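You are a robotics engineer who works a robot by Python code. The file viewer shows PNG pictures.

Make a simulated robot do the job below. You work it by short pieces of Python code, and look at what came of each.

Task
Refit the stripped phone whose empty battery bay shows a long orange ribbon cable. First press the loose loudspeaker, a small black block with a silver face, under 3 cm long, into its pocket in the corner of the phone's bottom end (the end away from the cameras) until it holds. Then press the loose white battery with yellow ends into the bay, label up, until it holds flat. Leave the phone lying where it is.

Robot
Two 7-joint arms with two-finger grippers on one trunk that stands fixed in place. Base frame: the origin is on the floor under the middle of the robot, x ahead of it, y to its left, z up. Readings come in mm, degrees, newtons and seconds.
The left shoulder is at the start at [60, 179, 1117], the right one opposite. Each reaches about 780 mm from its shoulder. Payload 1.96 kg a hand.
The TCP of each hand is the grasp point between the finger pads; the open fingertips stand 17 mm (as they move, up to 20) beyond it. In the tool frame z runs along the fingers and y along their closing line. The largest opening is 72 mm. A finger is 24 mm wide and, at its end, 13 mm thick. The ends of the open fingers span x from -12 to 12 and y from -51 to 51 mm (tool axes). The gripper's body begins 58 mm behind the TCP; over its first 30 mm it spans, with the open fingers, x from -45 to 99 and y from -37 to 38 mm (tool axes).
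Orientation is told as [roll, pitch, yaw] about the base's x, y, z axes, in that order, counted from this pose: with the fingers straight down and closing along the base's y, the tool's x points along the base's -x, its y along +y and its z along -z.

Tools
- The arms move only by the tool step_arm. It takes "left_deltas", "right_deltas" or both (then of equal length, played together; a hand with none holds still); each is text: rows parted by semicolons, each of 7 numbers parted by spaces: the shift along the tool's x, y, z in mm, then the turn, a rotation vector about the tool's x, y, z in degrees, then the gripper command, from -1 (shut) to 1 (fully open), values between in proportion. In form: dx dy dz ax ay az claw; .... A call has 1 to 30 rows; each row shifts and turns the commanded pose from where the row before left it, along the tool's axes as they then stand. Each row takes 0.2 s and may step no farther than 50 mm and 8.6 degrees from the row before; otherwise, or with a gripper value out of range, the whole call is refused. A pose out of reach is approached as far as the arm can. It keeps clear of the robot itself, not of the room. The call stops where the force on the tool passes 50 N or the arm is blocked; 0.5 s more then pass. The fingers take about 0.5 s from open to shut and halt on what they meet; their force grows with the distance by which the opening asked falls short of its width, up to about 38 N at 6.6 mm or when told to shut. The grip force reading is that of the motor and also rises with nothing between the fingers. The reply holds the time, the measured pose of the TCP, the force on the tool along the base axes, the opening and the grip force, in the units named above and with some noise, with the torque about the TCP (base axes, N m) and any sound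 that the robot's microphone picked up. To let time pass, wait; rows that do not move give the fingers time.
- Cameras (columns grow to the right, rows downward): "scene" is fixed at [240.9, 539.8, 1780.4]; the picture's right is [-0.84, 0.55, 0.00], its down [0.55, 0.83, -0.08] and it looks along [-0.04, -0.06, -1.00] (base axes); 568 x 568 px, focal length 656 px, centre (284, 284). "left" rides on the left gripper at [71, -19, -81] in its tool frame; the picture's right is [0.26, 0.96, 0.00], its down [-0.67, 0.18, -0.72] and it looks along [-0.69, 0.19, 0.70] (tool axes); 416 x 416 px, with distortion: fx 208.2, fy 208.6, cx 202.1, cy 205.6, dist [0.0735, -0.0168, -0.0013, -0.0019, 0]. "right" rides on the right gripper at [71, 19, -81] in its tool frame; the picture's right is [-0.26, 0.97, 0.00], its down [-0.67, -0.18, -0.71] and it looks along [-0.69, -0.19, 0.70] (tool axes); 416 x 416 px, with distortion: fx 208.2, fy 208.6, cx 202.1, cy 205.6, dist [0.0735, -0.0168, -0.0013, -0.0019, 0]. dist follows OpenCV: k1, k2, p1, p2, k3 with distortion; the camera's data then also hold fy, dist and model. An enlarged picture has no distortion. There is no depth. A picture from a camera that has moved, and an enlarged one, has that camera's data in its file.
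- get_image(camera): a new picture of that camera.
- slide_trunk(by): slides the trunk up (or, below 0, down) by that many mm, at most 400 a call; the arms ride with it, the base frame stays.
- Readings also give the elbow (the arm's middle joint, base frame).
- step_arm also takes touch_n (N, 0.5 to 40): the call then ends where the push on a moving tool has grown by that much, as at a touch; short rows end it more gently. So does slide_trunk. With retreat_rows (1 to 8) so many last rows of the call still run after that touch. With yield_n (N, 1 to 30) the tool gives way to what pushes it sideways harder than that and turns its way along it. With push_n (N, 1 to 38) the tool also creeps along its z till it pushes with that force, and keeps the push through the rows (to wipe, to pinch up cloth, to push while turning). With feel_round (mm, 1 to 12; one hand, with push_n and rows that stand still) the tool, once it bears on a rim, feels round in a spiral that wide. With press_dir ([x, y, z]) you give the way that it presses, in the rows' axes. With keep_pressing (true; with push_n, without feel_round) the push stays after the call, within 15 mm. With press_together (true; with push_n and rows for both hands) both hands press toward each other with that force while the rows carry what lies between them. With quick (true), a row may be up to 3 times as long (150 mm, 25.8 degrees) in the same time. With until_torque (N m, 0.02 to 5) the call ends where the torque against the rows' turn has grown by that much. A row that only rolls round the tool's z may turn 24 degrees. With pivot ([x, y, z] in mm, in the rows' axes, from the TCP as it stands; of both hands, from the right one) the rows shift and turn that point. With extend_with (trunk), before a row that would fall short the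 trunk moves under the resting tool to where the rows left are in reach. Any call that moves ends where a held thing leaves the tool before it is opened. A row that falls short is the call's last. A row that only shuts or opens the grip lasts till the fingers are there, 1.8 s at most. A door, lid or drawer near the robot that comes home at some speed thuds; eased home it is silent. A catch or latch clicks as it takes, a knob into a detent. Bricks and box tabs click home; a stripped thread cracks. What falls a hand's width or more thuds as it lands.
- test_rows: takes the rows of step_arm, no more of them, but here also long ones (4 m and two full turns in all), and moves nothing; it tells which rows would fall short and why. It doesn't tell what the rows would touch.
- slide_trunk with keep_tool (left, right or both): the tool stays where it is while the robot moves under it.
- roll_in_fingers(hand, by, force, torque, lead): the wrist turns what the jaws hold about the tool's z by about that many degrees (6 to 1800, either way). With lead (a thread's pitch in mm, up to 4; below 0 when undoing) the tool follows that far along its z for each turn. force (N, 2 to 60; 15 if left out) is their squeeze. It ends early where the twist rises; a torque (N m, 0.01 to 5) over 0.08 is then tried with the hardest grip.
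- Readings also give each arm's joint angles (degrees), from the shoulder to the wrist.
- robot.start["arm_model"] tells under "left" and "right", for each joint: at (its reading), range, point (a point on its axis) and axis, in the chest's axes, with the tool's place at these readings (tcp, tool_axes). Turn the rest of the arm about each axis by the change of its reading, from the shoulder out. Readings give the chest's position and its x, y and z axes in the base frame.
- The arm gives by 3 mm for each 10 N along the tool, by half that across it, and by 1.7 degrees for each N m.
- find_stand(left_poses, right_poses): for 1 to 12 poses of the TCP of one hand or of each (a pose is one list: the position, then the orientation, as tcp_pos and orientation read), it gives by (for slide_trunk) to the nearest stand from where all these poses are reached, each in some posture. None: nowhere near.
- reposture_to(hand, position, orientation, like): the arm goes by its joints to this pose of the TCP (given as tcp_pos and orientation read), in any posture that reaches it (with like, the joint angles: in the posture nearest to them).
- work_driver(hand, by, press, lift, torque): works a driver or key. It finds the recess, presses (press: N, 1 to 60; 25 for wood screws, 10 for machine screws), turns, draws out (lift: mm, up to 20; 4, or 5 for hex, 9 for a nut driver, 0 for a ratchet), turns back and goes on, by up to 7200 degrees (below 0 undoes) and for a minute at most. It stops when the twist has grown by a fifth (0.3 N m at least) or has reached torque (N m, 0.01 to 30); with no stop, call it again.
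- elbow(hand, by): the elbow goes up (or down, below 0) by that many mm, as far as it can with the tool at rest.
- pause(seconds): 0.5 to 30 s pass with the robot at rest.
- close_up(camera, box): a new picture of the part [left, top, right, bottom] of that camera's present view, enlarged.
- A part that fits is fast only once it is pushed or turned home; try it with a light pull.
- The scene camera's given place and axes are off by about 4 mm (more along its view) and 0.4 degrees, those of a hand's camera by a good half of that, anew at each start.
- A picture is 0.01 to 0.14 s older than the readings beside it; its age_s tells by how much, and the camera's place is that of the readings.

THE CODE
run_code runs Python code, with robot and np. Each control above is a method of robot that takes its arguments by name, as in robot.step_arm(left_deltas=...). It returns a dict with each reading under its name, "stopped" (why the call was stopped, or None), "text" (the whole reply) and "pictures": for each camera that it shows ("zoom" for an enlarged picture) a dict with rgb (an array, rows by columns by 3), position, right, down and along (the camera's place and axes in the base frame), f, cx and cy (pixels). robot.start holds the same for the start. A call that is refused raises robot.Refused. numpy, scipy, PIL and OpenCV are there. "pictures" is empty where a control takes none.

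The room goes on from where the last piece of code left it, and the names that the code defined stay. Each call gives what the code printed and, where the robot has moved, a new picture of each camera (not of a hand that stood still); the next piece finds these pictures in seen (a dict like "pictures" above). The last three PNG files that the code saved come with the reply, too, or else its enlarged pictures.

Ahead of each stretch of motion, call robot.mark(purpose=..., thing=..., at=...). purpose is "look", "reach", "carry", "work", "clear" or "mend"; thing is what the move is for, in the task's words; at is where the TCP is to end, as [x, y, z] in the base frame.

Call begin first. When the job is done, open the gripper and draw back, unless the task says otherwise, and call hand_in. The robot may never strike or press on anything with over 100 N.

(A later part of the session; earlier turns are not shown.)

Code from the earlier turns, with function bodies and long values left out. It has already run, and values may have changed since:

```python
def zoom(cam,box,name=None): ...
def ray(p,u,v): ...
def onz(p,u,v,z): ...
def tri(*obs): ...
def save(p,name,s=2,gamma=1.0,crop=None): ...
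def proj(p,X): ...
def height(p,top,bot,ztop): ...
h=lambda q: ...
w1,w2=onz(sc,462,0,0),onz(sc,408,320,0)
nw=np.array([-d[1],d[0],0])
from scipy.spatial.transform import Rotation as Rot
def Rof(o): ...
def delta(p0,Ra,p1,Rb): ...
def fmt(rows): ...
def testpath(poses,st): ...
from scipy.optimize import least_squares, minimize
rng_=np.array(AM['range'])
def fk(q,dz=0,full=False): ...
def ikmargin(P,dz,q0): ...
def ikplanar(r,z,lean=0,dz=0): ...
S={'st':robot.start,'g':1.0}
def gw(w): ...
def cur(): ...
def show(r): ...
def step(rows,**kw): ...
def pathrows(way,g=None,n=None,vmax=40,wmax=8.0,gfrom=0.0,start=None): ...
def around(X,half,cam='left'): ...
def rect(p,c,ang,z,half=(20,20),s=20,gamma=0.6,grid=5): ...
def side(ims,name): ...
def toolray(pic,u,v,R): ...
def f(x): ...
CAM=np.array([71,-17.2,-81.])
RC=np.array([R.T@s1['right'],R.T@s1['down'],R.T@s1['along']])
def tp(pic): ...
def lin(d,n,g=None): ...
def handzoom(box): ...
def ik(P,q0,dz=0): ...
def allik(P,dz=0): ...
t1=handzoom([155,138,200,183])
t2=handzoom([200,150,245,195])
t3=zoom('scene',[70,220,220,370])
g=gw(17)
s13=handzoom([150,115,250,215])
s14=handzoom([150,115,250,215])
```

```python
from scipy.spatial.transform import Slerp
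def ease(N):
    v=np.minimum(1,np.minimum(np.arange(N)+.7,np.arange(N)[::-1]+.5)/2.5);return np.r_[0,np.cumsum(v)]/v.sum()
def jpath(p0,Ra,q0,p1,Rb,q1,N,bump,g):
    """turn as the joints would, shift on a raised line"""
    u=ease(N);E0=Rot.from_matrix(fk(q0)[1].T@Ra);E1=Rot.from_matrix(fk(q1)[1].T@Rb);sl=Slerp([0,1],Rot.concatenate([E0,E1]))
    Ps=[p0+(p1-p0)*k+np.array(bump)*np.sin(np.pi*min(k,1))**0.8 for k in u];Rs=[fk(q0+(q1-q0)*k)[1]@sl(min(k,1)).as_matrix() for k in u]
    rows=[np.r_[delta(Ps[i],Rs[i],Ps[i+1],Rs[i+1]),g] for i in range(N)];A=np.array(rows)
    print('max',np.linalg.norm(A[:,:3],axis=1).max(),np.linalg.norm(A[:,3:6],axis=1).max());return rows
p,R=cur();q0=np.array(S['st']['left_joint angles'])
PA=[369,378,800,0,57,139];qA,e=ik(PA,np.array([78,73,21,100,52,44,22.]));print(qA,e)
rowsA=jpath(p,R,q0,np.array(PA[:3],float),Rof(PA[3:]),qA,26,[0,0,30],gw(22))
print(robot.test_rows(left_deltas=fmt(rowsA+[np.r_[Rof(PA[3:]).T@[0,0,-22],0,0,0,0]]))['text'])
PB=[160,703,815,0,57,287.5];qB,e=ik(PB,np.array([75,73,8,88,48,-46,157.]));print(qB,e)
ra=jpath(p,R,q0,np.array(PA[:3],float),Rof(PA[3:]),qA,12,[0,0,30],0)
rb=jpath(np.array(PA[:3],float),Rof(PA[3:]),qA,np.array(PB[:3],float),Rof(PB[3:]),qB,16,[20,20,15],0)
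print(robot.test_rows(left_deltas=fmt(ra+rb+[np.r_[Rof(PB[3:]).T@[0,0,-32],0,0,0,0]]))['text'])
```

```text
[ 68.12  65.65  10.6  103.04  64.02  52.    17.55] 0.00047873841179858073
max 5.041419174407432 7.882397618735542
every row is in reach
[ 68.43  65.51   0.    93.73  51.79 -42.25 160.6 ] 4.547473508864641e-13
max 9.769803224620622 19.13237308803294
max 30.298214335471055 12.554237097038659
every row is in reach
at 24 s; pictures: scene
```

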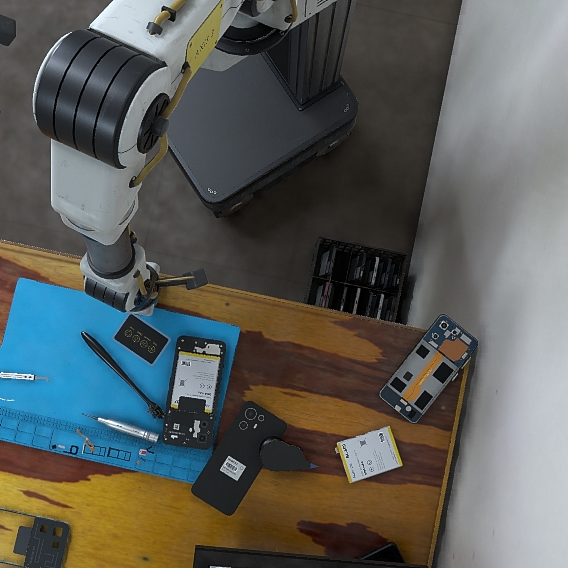

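```python
BODY=np.array([[x,y,z] for x in(-45,99) for y in(-40,40) for z in(-58,-100)]+[[x,y,18] for x in(-12,12) for y in(-24,24)]+[[x,y,-188] for x in(-55,55) for y in(-55,55)],float)
def clear(rows,pR=None):
    p,R=pR or cur();out=[]
    for a in rows:
        p=p+R@np.array(a[:3]);R=R@Rot.from_rotvec(a[3:6],degrees=True).as_matrix();W=p+BODY@R.T
        out.append([W[:8,2].min(),W[8:12,2].min(),W[12:,2].min(),((w1-W)@nw).min()])
    out=np.array(out);print('min z body,tips,wrist; wall',out.min(0),'end',p);return out
o=clear(rowsA)
assert o[:,0].min()>785
robot.mark(purpose='mend',thing='loudspeaker',at=[369,378,780])
r=step(rowsA)
def hp(pic,ori=None,pos=(0,0,0)):
    """hand picture in base axes, placed from the TCP with the calibrated mount"""
    R=Rof(pic['tcp'][3:] if ori is None else ori);q=dict(pic);q['position']=R@CAM+np.array(pos);q['right'],q['down'],q['along']=[R@v for v in RC];return q
s15=around([373,374.6,762],45);save(s15,'a.png',2,0.6)
side([rect(hp(s15),(0,0),139,-37.5,(22,22),20)],'b.png')
```

```text
min z body,tips,wrist; wall [793.85 767.87 856.27 337.93] end [369. 378. 800.]
t 30.1 pos [368.8, 377.2, 800.9] ori [-0.5, 56.6, 138.6] F [0.3, -0.2, 0.2] M [-0.02, -0.01, -0.01] w 21.9 gf 0.1 q [78.5, 67.7, 21.1, 104.3, 52.6, 44.1, 22.5] stop None
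{"left joints allow a turn about the tool's z of": [270.0, -150.0]}
at 30 s; pictures: scene, left, a.png, b.png
```

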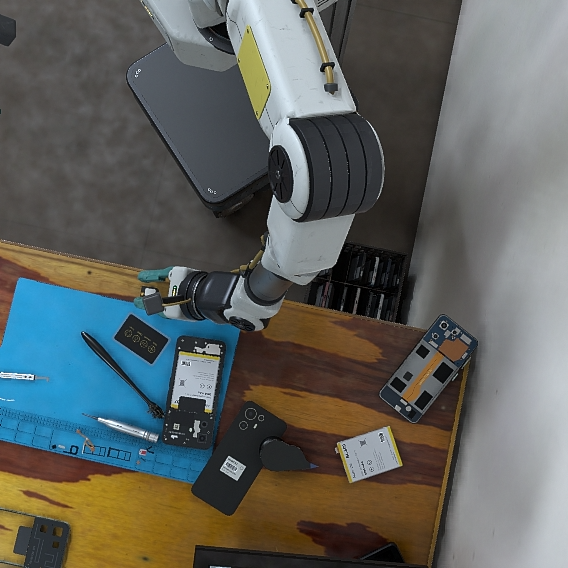

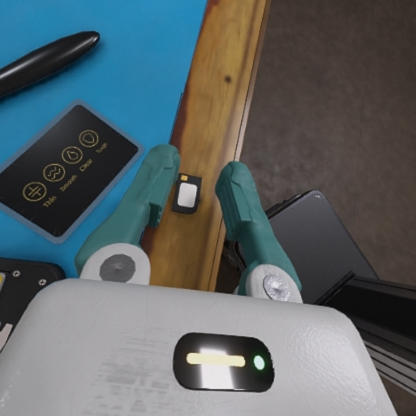

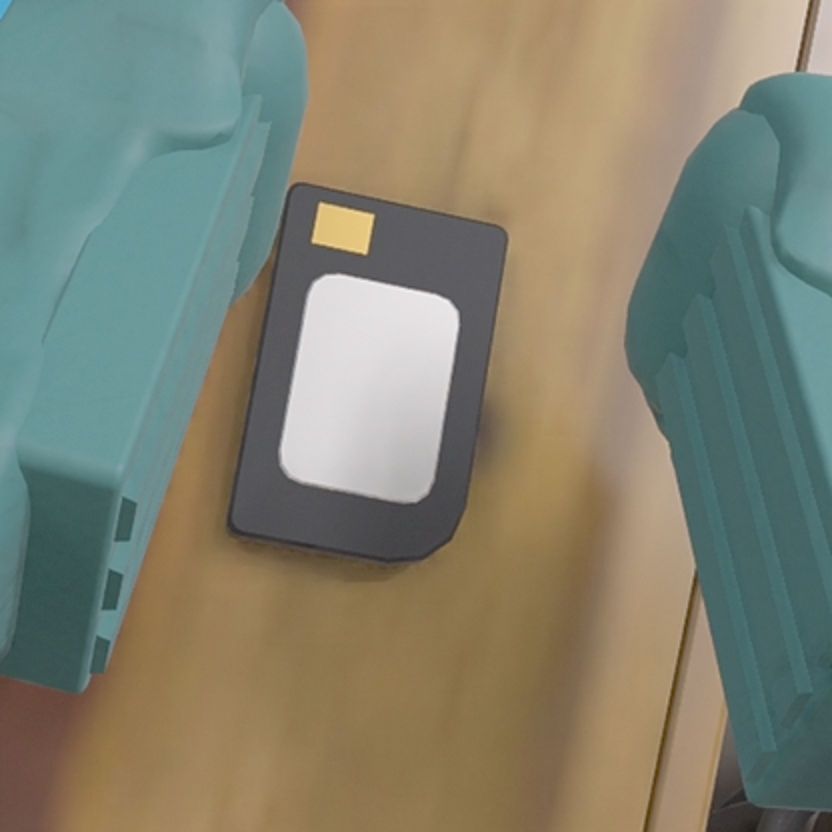

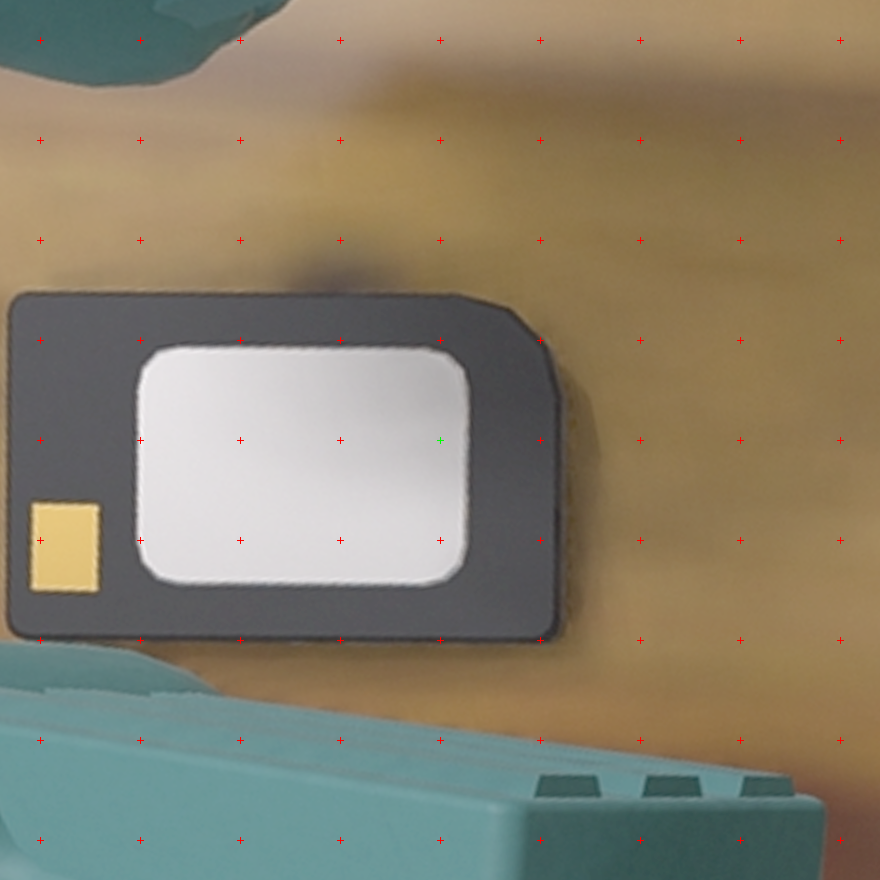

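```python
def uv(a): return np.array([np.cos(np.radians(a)),np.sin(np.radians(a)),0])
def wrows(dw,n,ori=None,g=None,even=False):
    """shift by dw (base axes), turning to ori on the way"""
    p,R=cur();R1=R if ori is None else Rof(ori);rv=Rot.from_matrix(R.T@R1).as_rotvec(degrees=True)
    v=np.ones(n) if even else np.sin(np.pi*(np.arange(n)+.5)/n);v/=v.sum();rows=[]
    for k in v:
        rows.append(np.r_[R.T@(np.array(dw,float)*k),rv*k,S['g'] if g is None else g]);R=R@Rot.from_rotvec(rv*k,degrees=True).as_matrix()
    return rows
r=step(wrows(-2.9*uv(139)-1.2*uv(229)+[0,0,-15],4,ori=[0,57.5,139],even=True)+wrows([0,0,-11],11,even=True),touch_n=3)
s16=handzoom([150,125,250,225]);save(s16,'a.png',2,0.6)
side([rect(hp(s16),-5*uv(139),139,-17,(22,22),20)],'b.png')
```

```text
t 33.1 pos [372.9, 374.9, 779.4] ori [0.6, 57.8, 139.6] F [-0.7, -0.7, 1.6] M [0.05, 0.01, 0.01] w 21.9 gf 0.0 q [77.7, 72.4, 20.7, 100.5, 52.5, 44.7, 21.9] stop stopped in row 13 (left hand): the force on the tool changed by as much as was asked; the commanded pose now lies on the row's line, as far along as the tool got
{"left joints allow a turn about the tool's z of": [270.0, -150.0], 'stopped in row 13 (left hand)': "the force on the tool changed by as much as was asked; the commanded pose now lies on the row's line, as far along as the tool got"}
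at 33 s; pictures: scene, left, a.png, b.png
```

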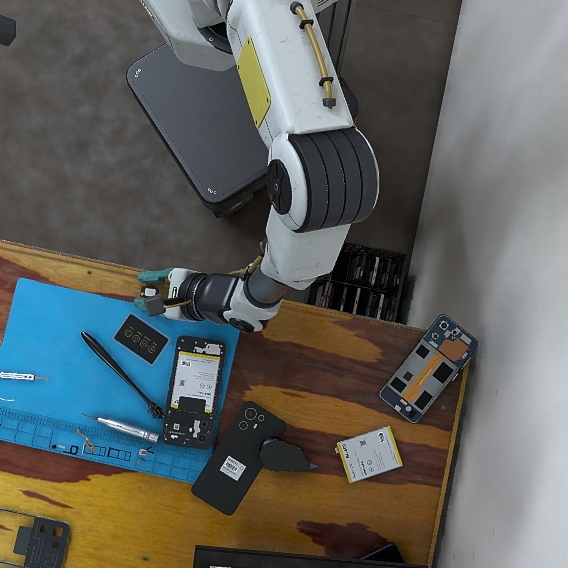

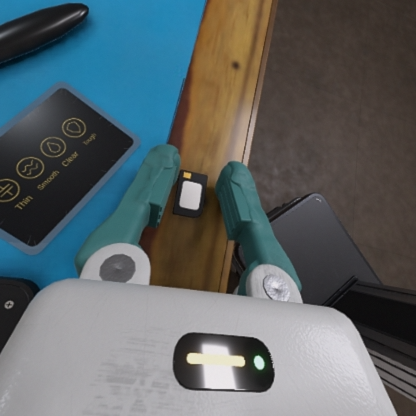

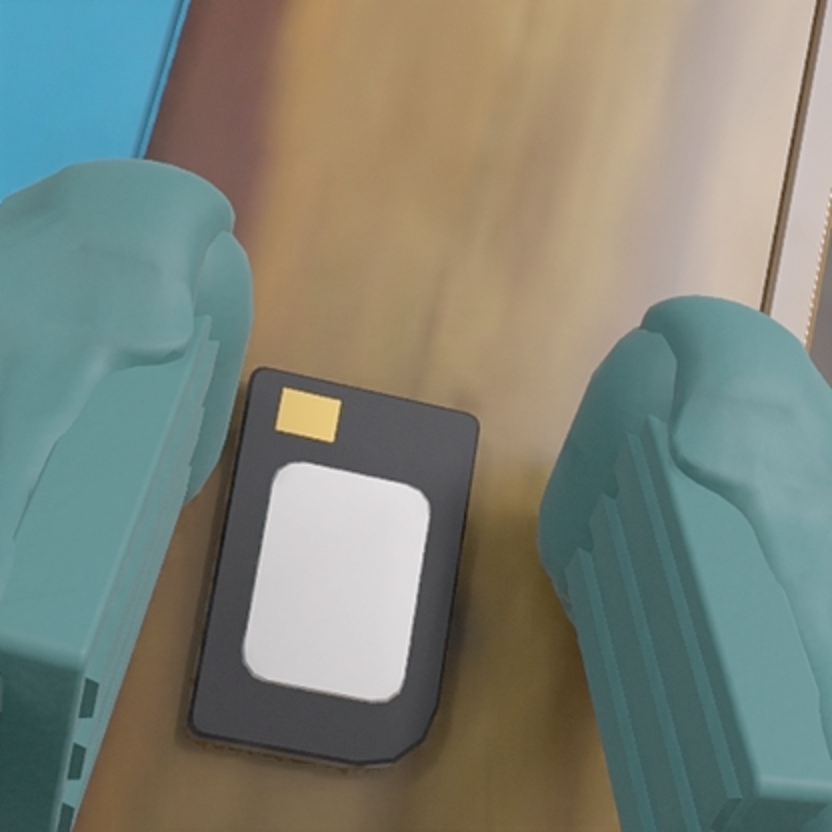

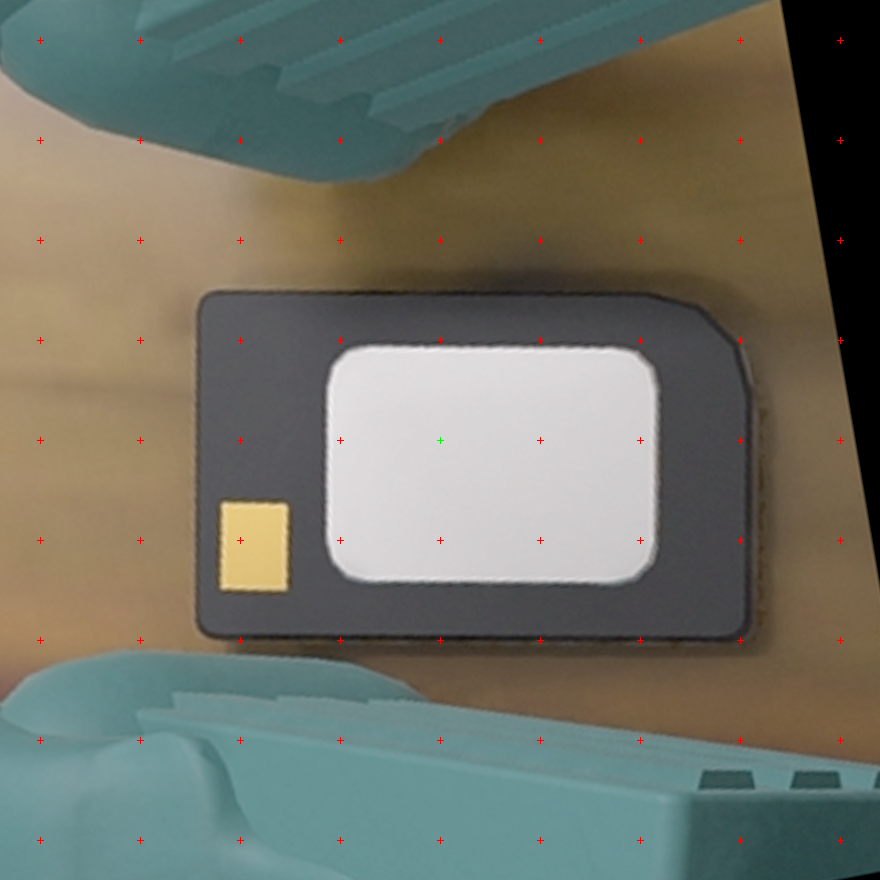

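```python
g=gw(11)
r=step(wrows(1.6*uv(139)-1.0*uv(229),1)+wrows([0,0,-1.4],1,g=g)+wrows([0,0,0],2,g=g))
s17=handzoom([150,135,250,235])
side([rect(hp(s17),-5*uv(139),139,-16,(22,22),20)],'b.png')
```

```text
t 34.0 pos [371.0, 377.7, 777.8] ori [0.7, 57.9, 139.7] F [0.5, -0.8, 4.7] M [-0.03, -0.02, 0.01] w 11.6 gf 0.9 q [77.6, 72.6, 20.3, 99.8, 52.2, 45.3, 22.3] stop None
{"left joints allow a turn about the tool's z of": [270.0, -150.0]}
at 34 s; pictures: scene, left, b.png
```

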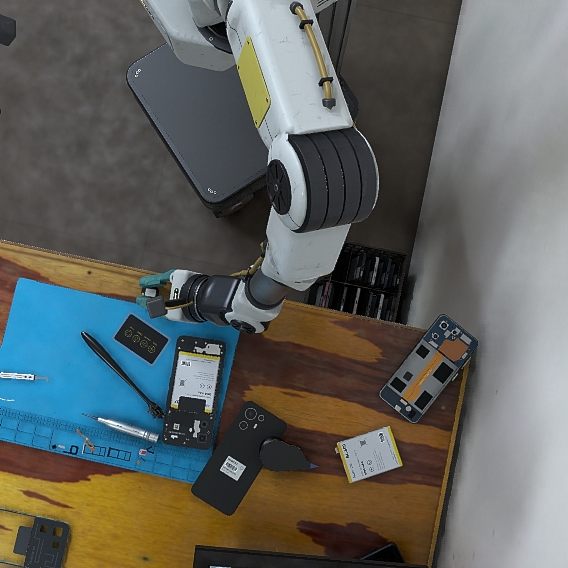

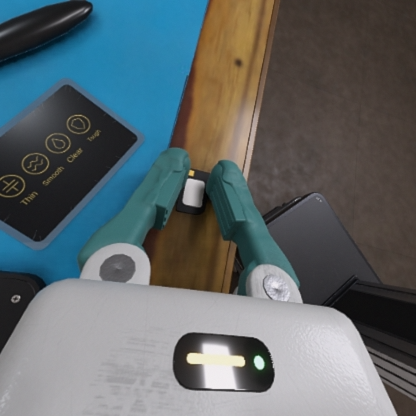

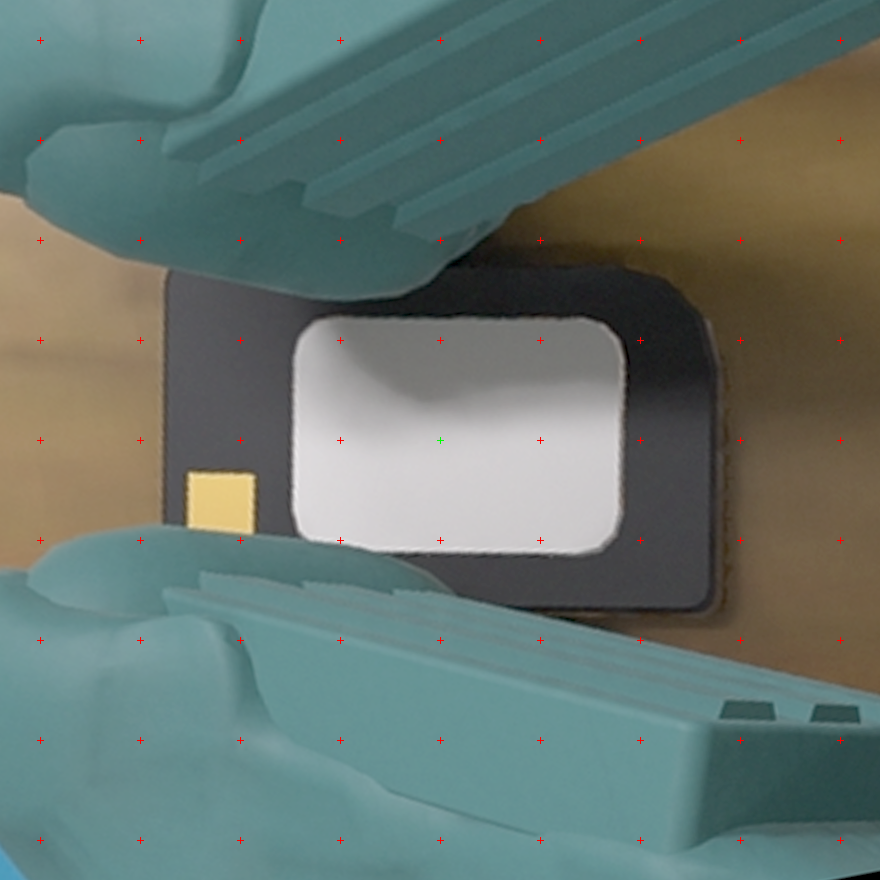

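```python
r=step([[0,0,0,0,0,0,gw(9.2)]])
s18=handzoom([150,135,250,235])
side([rect(hp(s18),-5*uv(139),139,-16,(22,22),20)],'b.png')
```

```text
t 35.0 pos [371.3, 377.8, 780.1] ori [0.6, 58.1, 139.3] F [-0.1, 0.5, 6.8] M [-0.03, 0.0, 0.04] w 8.0 gf 0.2 q [77.7, 72.6, 20.4, 99.7, 52.2, 45.4, 22.1] stop None
{"left joints allow a turn about the tool's z of": [270.0, -150.0]}
at 35 s; pictures: scene, left, b.png
```

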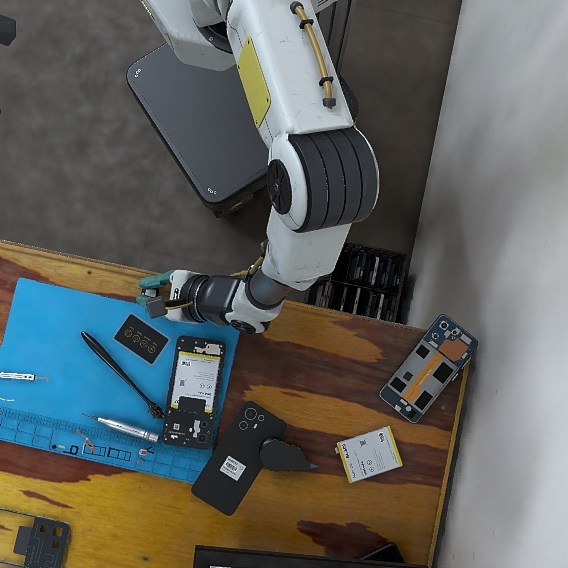

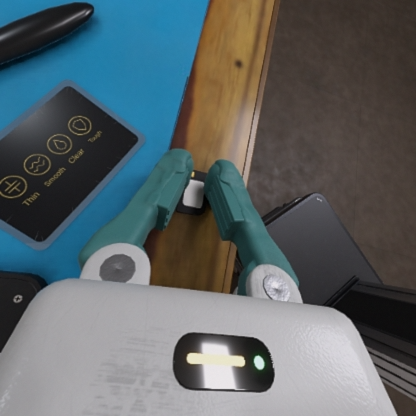

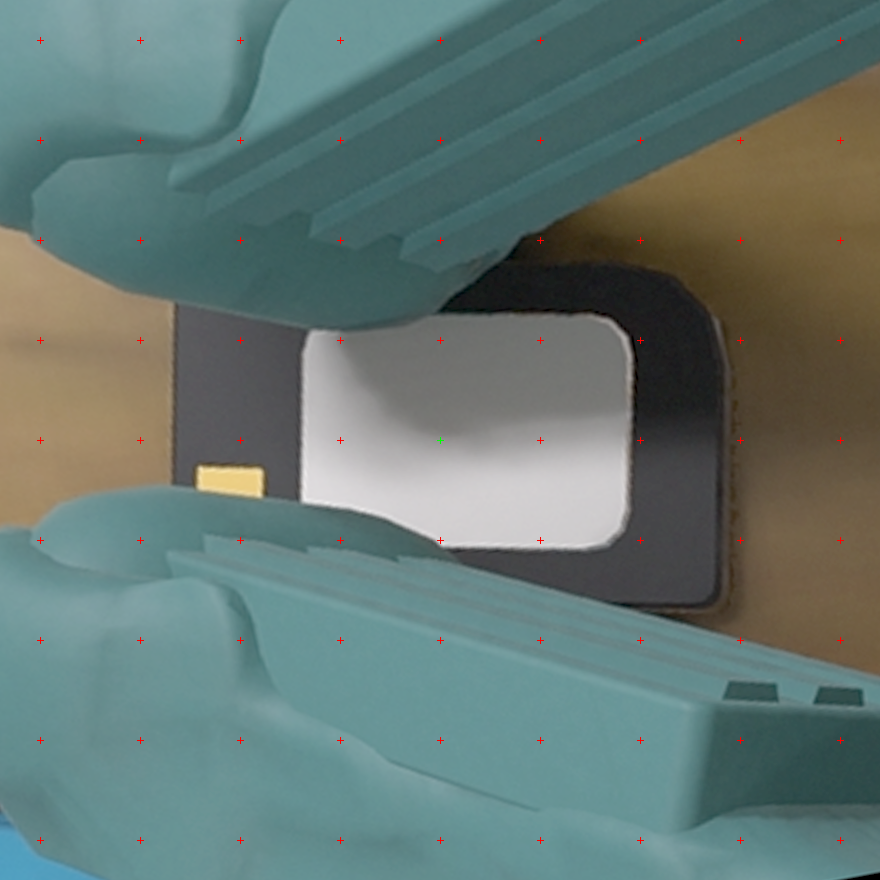

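```python
robot.mark(purpose='mend',thing='loudspeaker',at=[371,377,783])
r=step([[0,0,0,0,0,0,gw(15)],[0,0,0,0,0,0,gw(11)]])
s19=handzoom([150,135,250,235])
r=step(wrows([0,0,-6],3))
s20=handzoom([150,135,250,235])
side([rect(hp(s19),-5*uv(139),139,-16,(22,22),20),rect(hp(s20),-5*uv(139),139,-16,(22,22),20)],'b.png')
```

```text
t 36.9 pos [371.8, 378.0, 780.1] ori [0.9, 57.9, 139.7] F [0.0, -0.7, 0.6] M [0.01, 0.0, 0.0] w 11.0 gf 0.1 q [77.5, 72.5, 20.4, 99.8, 52.2, 45.4, 22.5] stop None
{"left joints allow a turn about the tool's z of": [270.0, -150.0]}
t 37.7 pos [371.4, 377.7, 776.0] ori [0.2, 58.6, 139.1] F [2.6, -1.2, 21.7] M [-0.07, -0.19, -0.05] w 12.7 gf 2.0 q [77.8, 73.5, 20.3, 98.8, 52.1, 46.0, 21.9] stop None
{"left joints allow a turn about the tool's z of": [270.0, -150.0]}
at 38 s; pictures: scene, left, b.png
```

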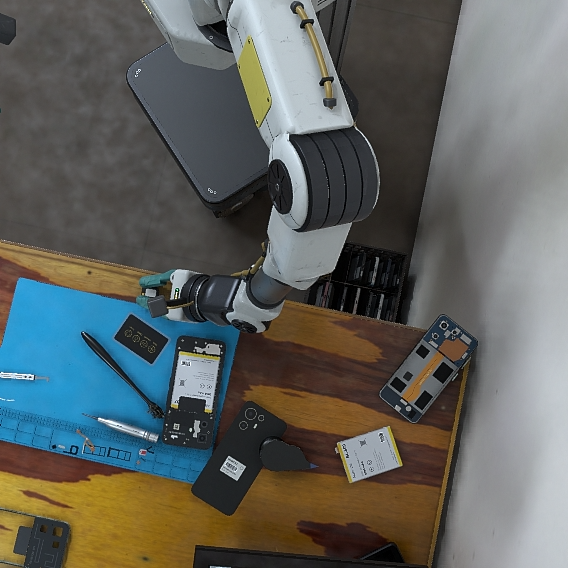

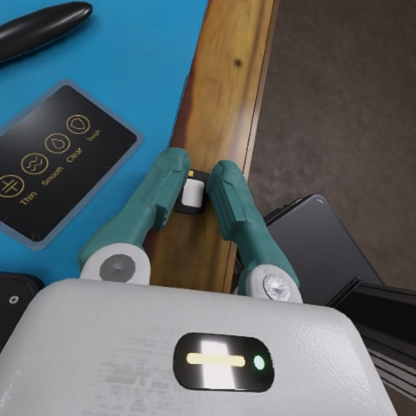

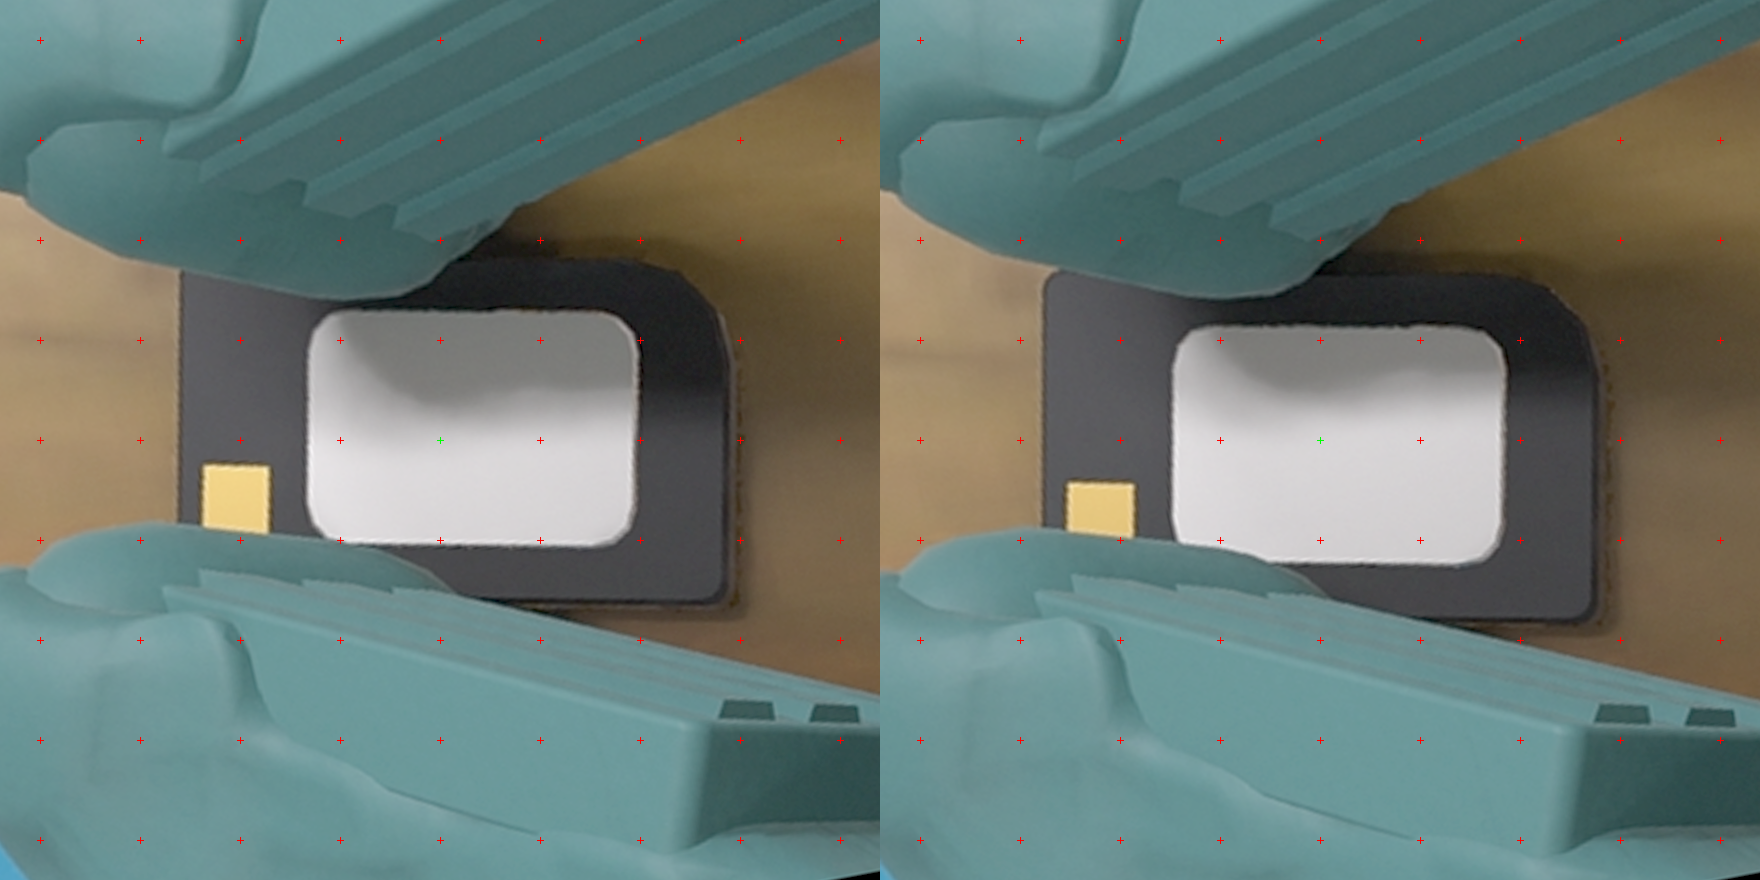

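```python
r=step(wrows([0,0,11],4))
s21=handzoom([150,135,250,235])
side([rect(hp(s21),-5*uv(139),139,-16,(22,22),20)],'b.png')
```

```text
t 38.7 pos [371.4, 378.1, 781.3] ori [0.9, 57.9, 139.6] F [0.3, -0.6, 0.8] M [-0.01, 0.0, 0.02] w 10.7 gf 0.1 q [77.8, 71.8, 20.5, 100.6, 52.3, 45.3, 22.4] stop None
{"left joints allow a turn about the tool's z of": [270.0, -150.0]}
at 39 s; pictures: scene, left, b.png
```

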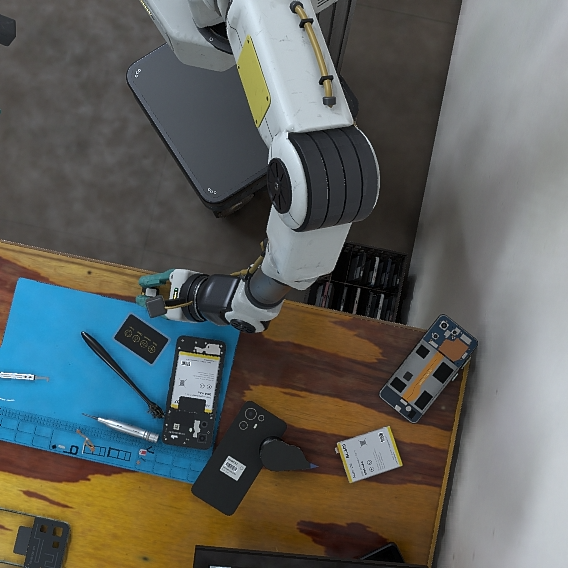

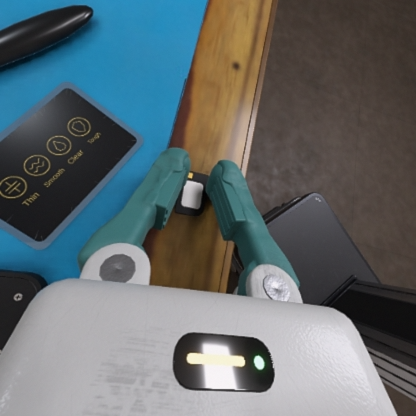

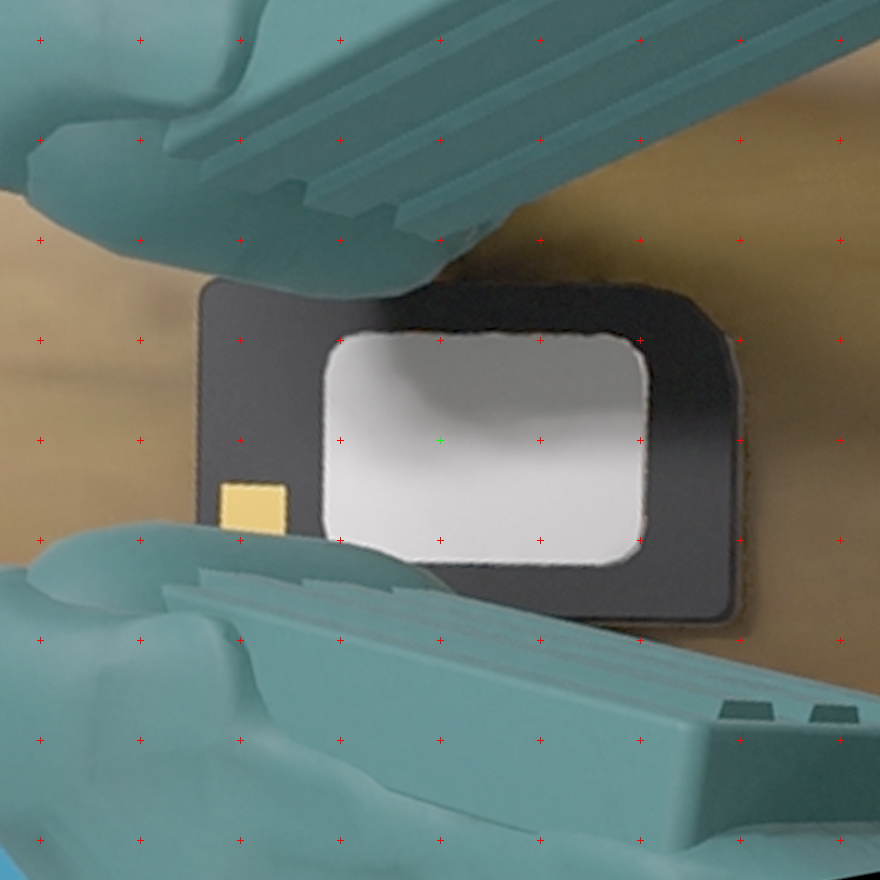

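```python
p,R=cur();q0=np.array(S['st']['left_joint angles'])
PA=[374.2,375,786,0,0,138.5];qA,e=ik(PA,np.array([45,55,10,108,-20,25,110.]));print(qA,e)
rows=pathrows([[373,376,792,0,30,139],PA],g=gw(19))
t=robot.test_rows(left_deltas=fmt(rows+[[0,0,8,0,0,0,0],[0,27,0,0,0,0,0],[0,0,0,0,0,94,0]]))['text'];print(t);clear(rows)
if t.startswith('every'):
    robot.mark(purpose='mend',thing='loudspeaker',at=[374,375,779])
    r=step(rows)
    s22=handzoom([130,90,300,260])
    side([rect(hp(s22),(0,0),135,-24,(40,40),12)],'b.png')
```

```text
[ 32.04  51.84   0.   108.47   0.01  19.7  106.42] 1.3642420526593924e-12
every row is in reach
min z body,tips,wrist; wall [777.71 762.43 842.36 341.1 ] end [374.2 375.  786. ]
t 41.2 pos [374.7, 372.8, 787.5] ori [-0.2, 0.2, 138.6] F [0.2, -0.4, 0.1] M [-0.01, 0.0, -0.01] w 19.2 gf 0.1 q [15.8, 52.7, -17.3, 109.9, 37.8, 22.7, 76.8] stop None
{"left joints allow a turn about the tool's z of": [330.0, -120.0]}
at 41 s; pictures: scene, left, b.png
```

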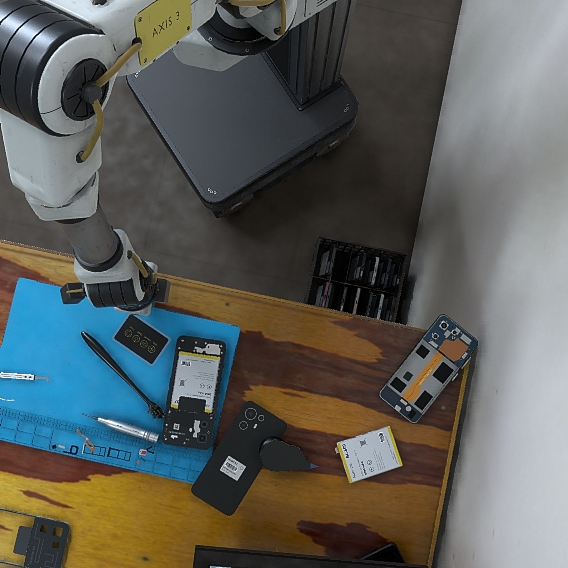

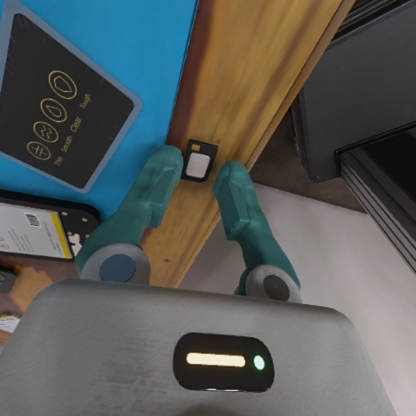

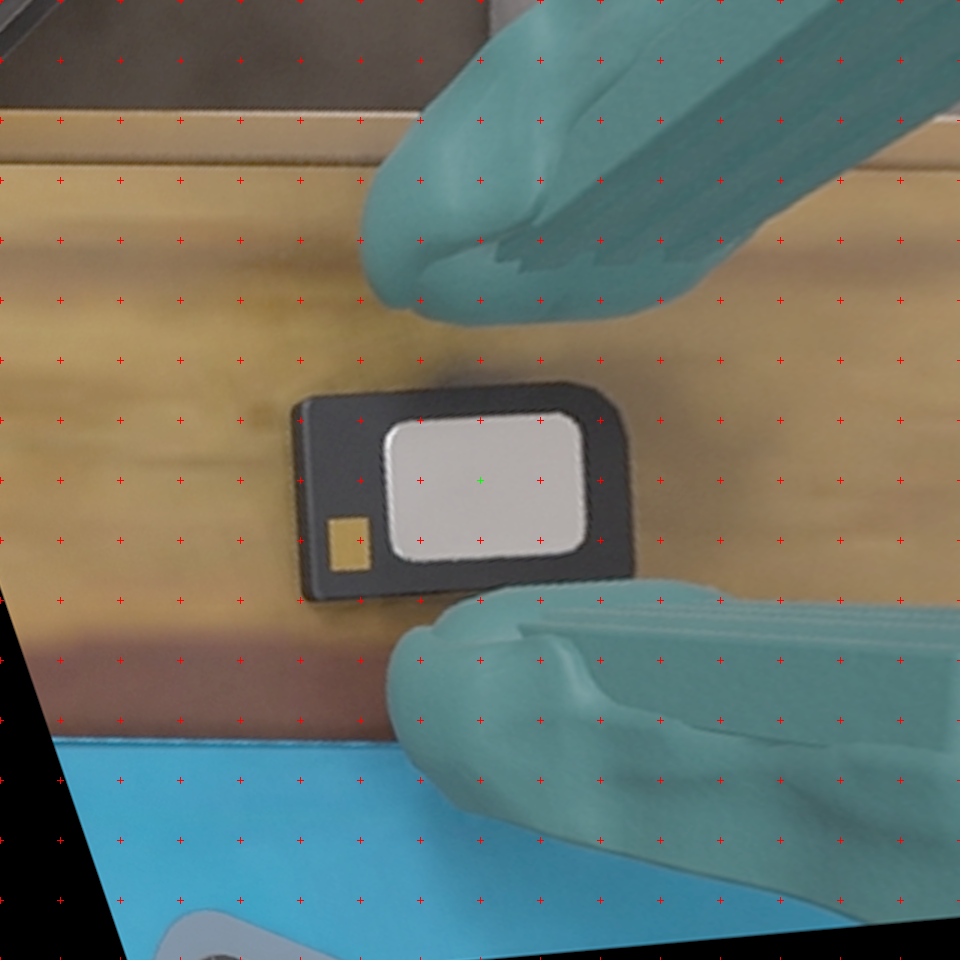

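```python
robot.mark(purpose='mend',thing='loudspeaker',at=[358,357,779])
r=step(wrows(-0.6*uv(135)-0.6*uv(225)+[0,0,-4],1,g=gw(17.5))+wrows([0,0,-8],8,even=True,g=gw(17.5)),touch_n=3)
g=gw(13.6)
rows=wrows([0,0,-0.8],1,g=g)+wrows([0,0,0],1,g=g)+wrows(21*uv(229),7,ori=[0,0,131],g=g)
r=step(rows)
s23=handzoom([130,90,300,260])
side([rect(hp(s23),(0,0),135,-16.3,(30,30),15),rect(hp(s23),(0,0),135,-18.7,(30,30),15)],'b.png')
```

```text
t 43.1 pos [374.7, 374.8, 781.1] ori [-0.3, 0.2, 138.6] F [0.7, 0.0, 0.2] M [0.05, 0.0, -0.02] w 19.2 gf 0.1 q [16.4, 54.0, -16.7, 109.0, 38.1, 22.1, 76.4] stop stopped in row 7 (left hand): the force on the tool changed by as much as was asked; the commanded pose now lies on the row's line, as far along as the tool got
{"left joints allow a turn about the tool's z of": [330.0, -120.0], 'stopped in row 7 (left hand)': "the force on the tool changed by as much as was asked; the commanded pose now lies on the row's line, as far along as the tool got"}
t 45.5 pos [362.6, 359.3, 780.8] ori [-0.3, -0.2, 131.1] F [0.5, 0.3, 2.7] M [-0.01, -0.05, 0.01] w 13.3 gf 0.5 q [17.1, 51.8, -14.2, 113.5, 36.1, 18.7, 70.4] stop None
{"left joints allow a turn about the tool's z of": [330.0, -120.0]}
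at 45 s; pictures: scene, left, b.png
```

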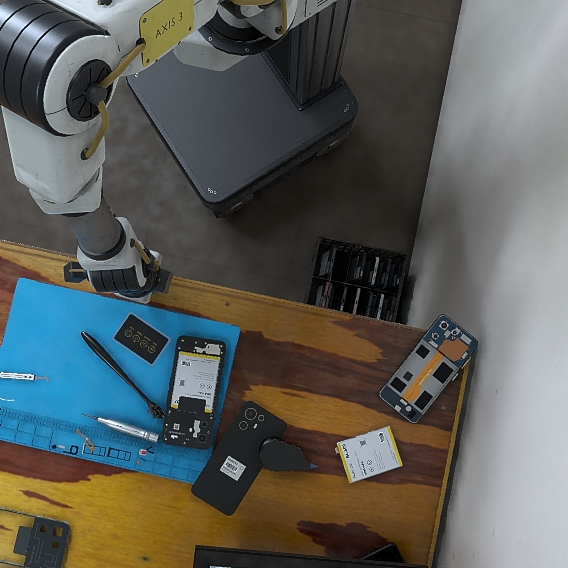

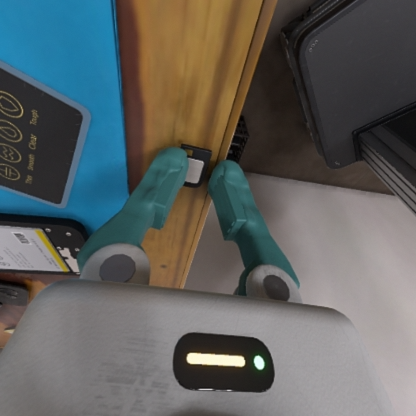

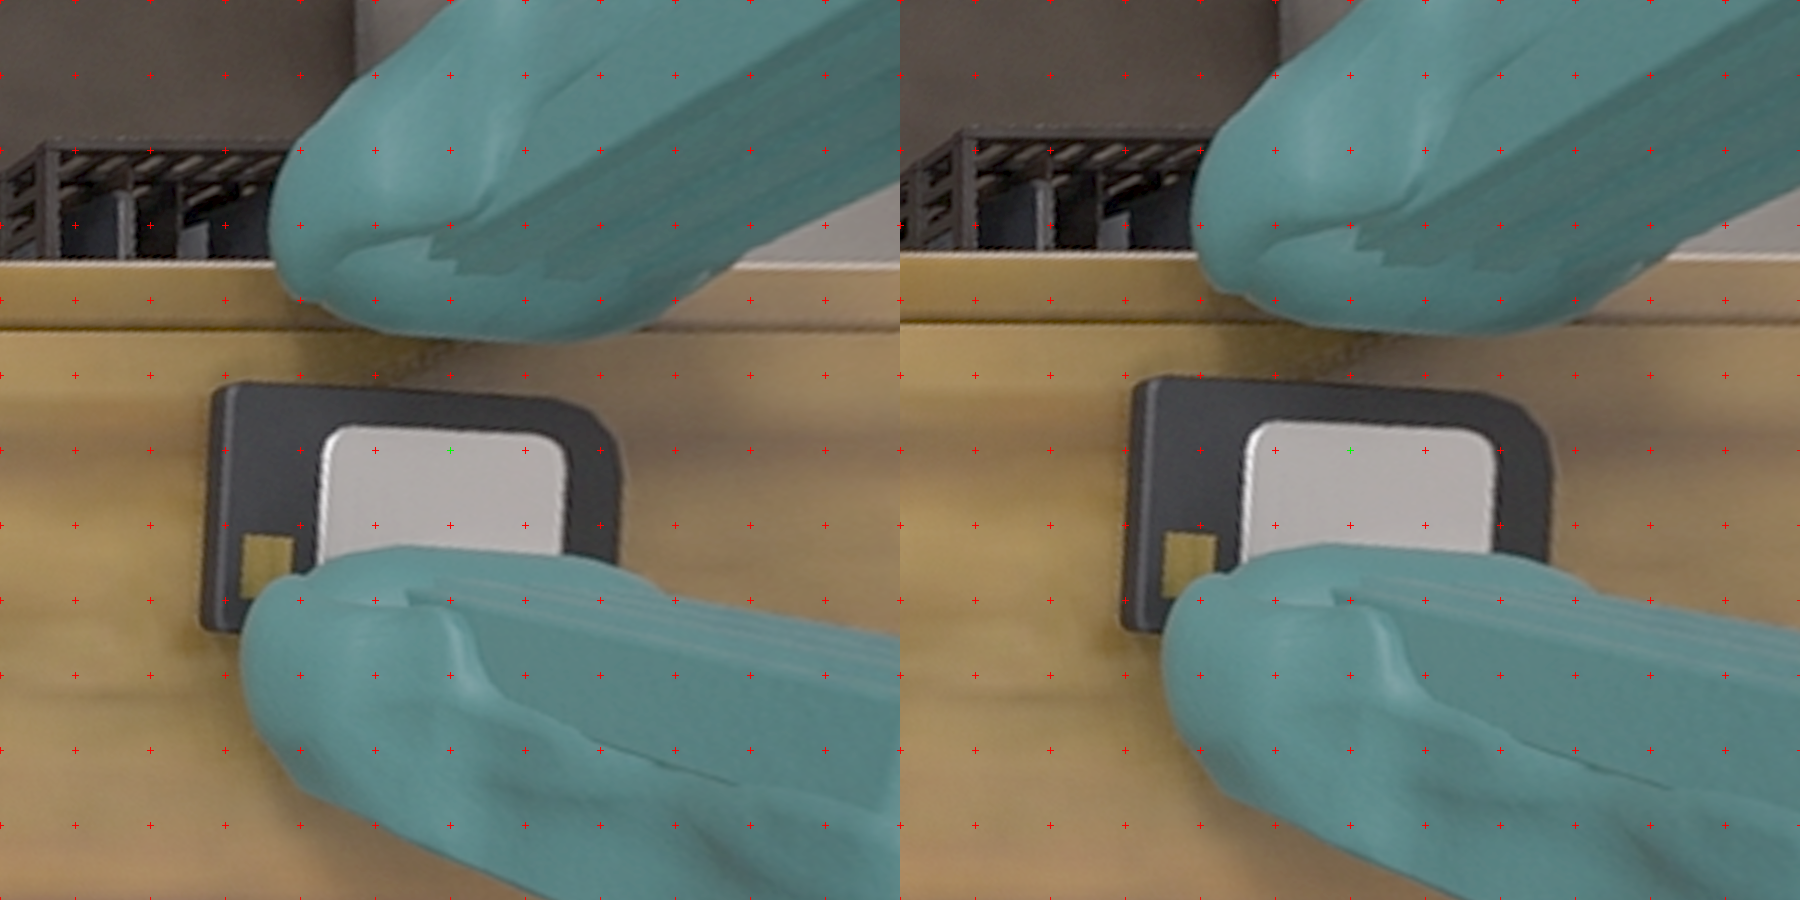

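```python
s24=handzoom([160,125,240,205]);save(s24,'a.png',2,0.6)
side([rect(hp(s24),(0,0),131,-18,(22,22),22)],'b.png')
e1=zoom('right',[330,80,370,120]);save(e1,'c.png',2,0.6)
```

```text
at 45 s; pictures: a.png, b.png, c.png
```

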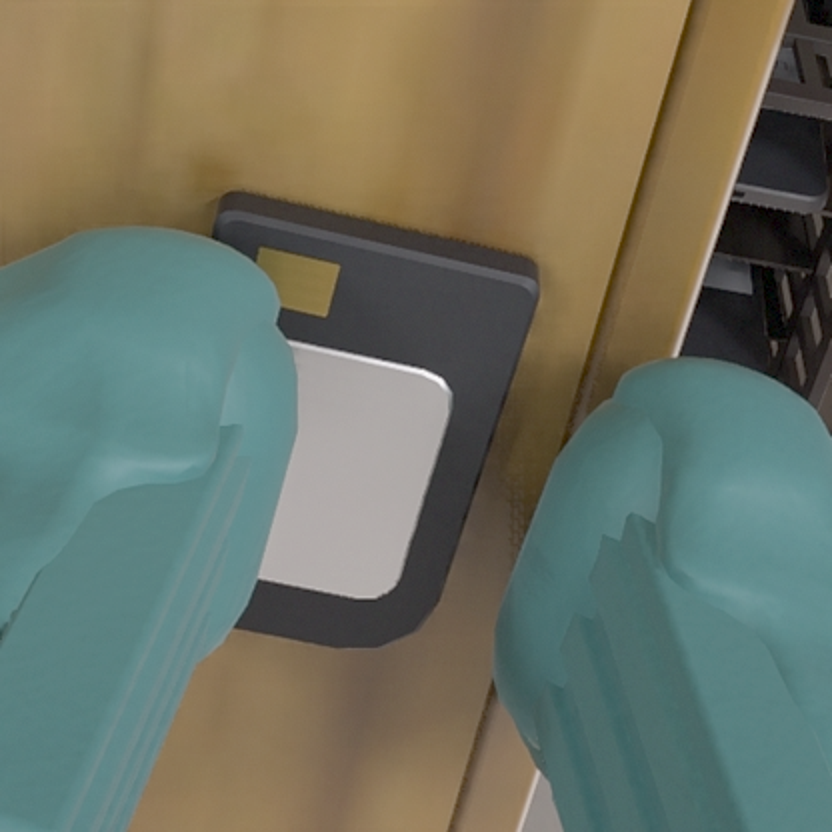

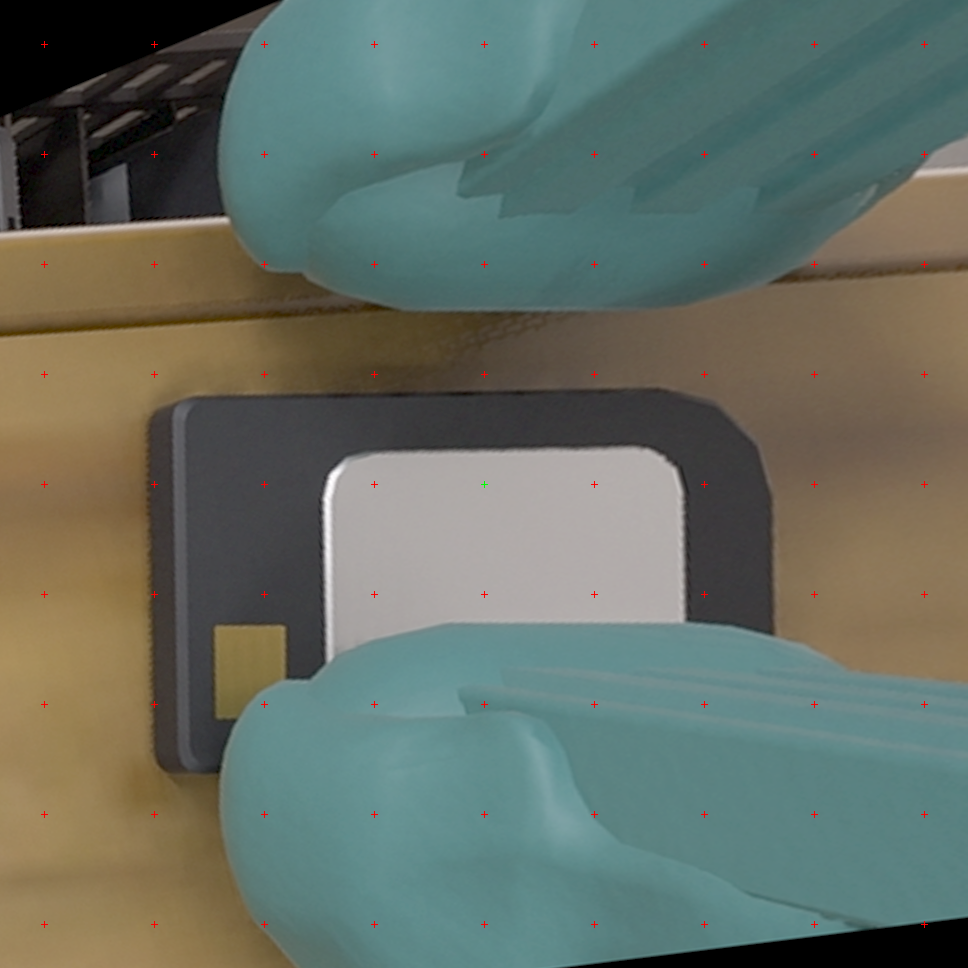

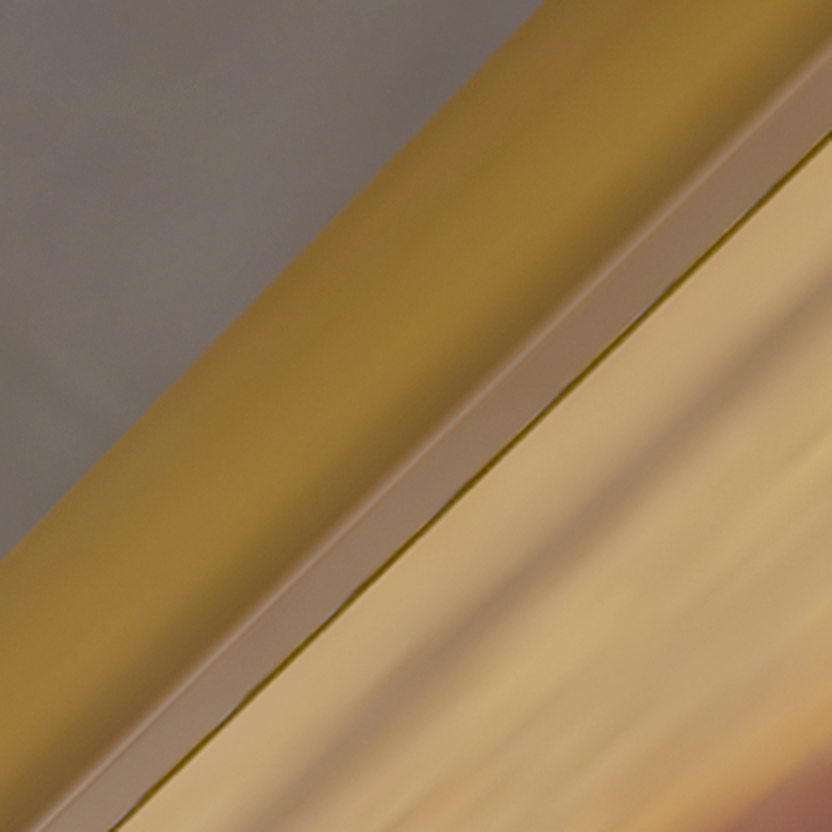

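```python
g=S['g']
rows=wrows([0,0,1.8],1)+wrows(-4.2*uv(221),2)+wrows([0,0,-5.3],2)
r=step(rows)
s25=handzoom([160,125,240,205])
side([rect(hp(s25),(0,0),131,-16.2,(22,22),22)],'b.png')
```

```text
t 46.7 pos [365.9, 363.0, 780.2] ori [-0.3, -0.2, 131.1] F [1.3, 2.5, 8.9] M [0.0, 0.1, 0.0] w 12.8 gf 0.0 q [17.1, 52.8, -14.5, 112.1, 36.1, 19.3, 70.7] stop None
{"left joints allow a turn about the tool's z of": [330.0, -120.0]}
at 47 s; pictures: scene, left, b.png
```

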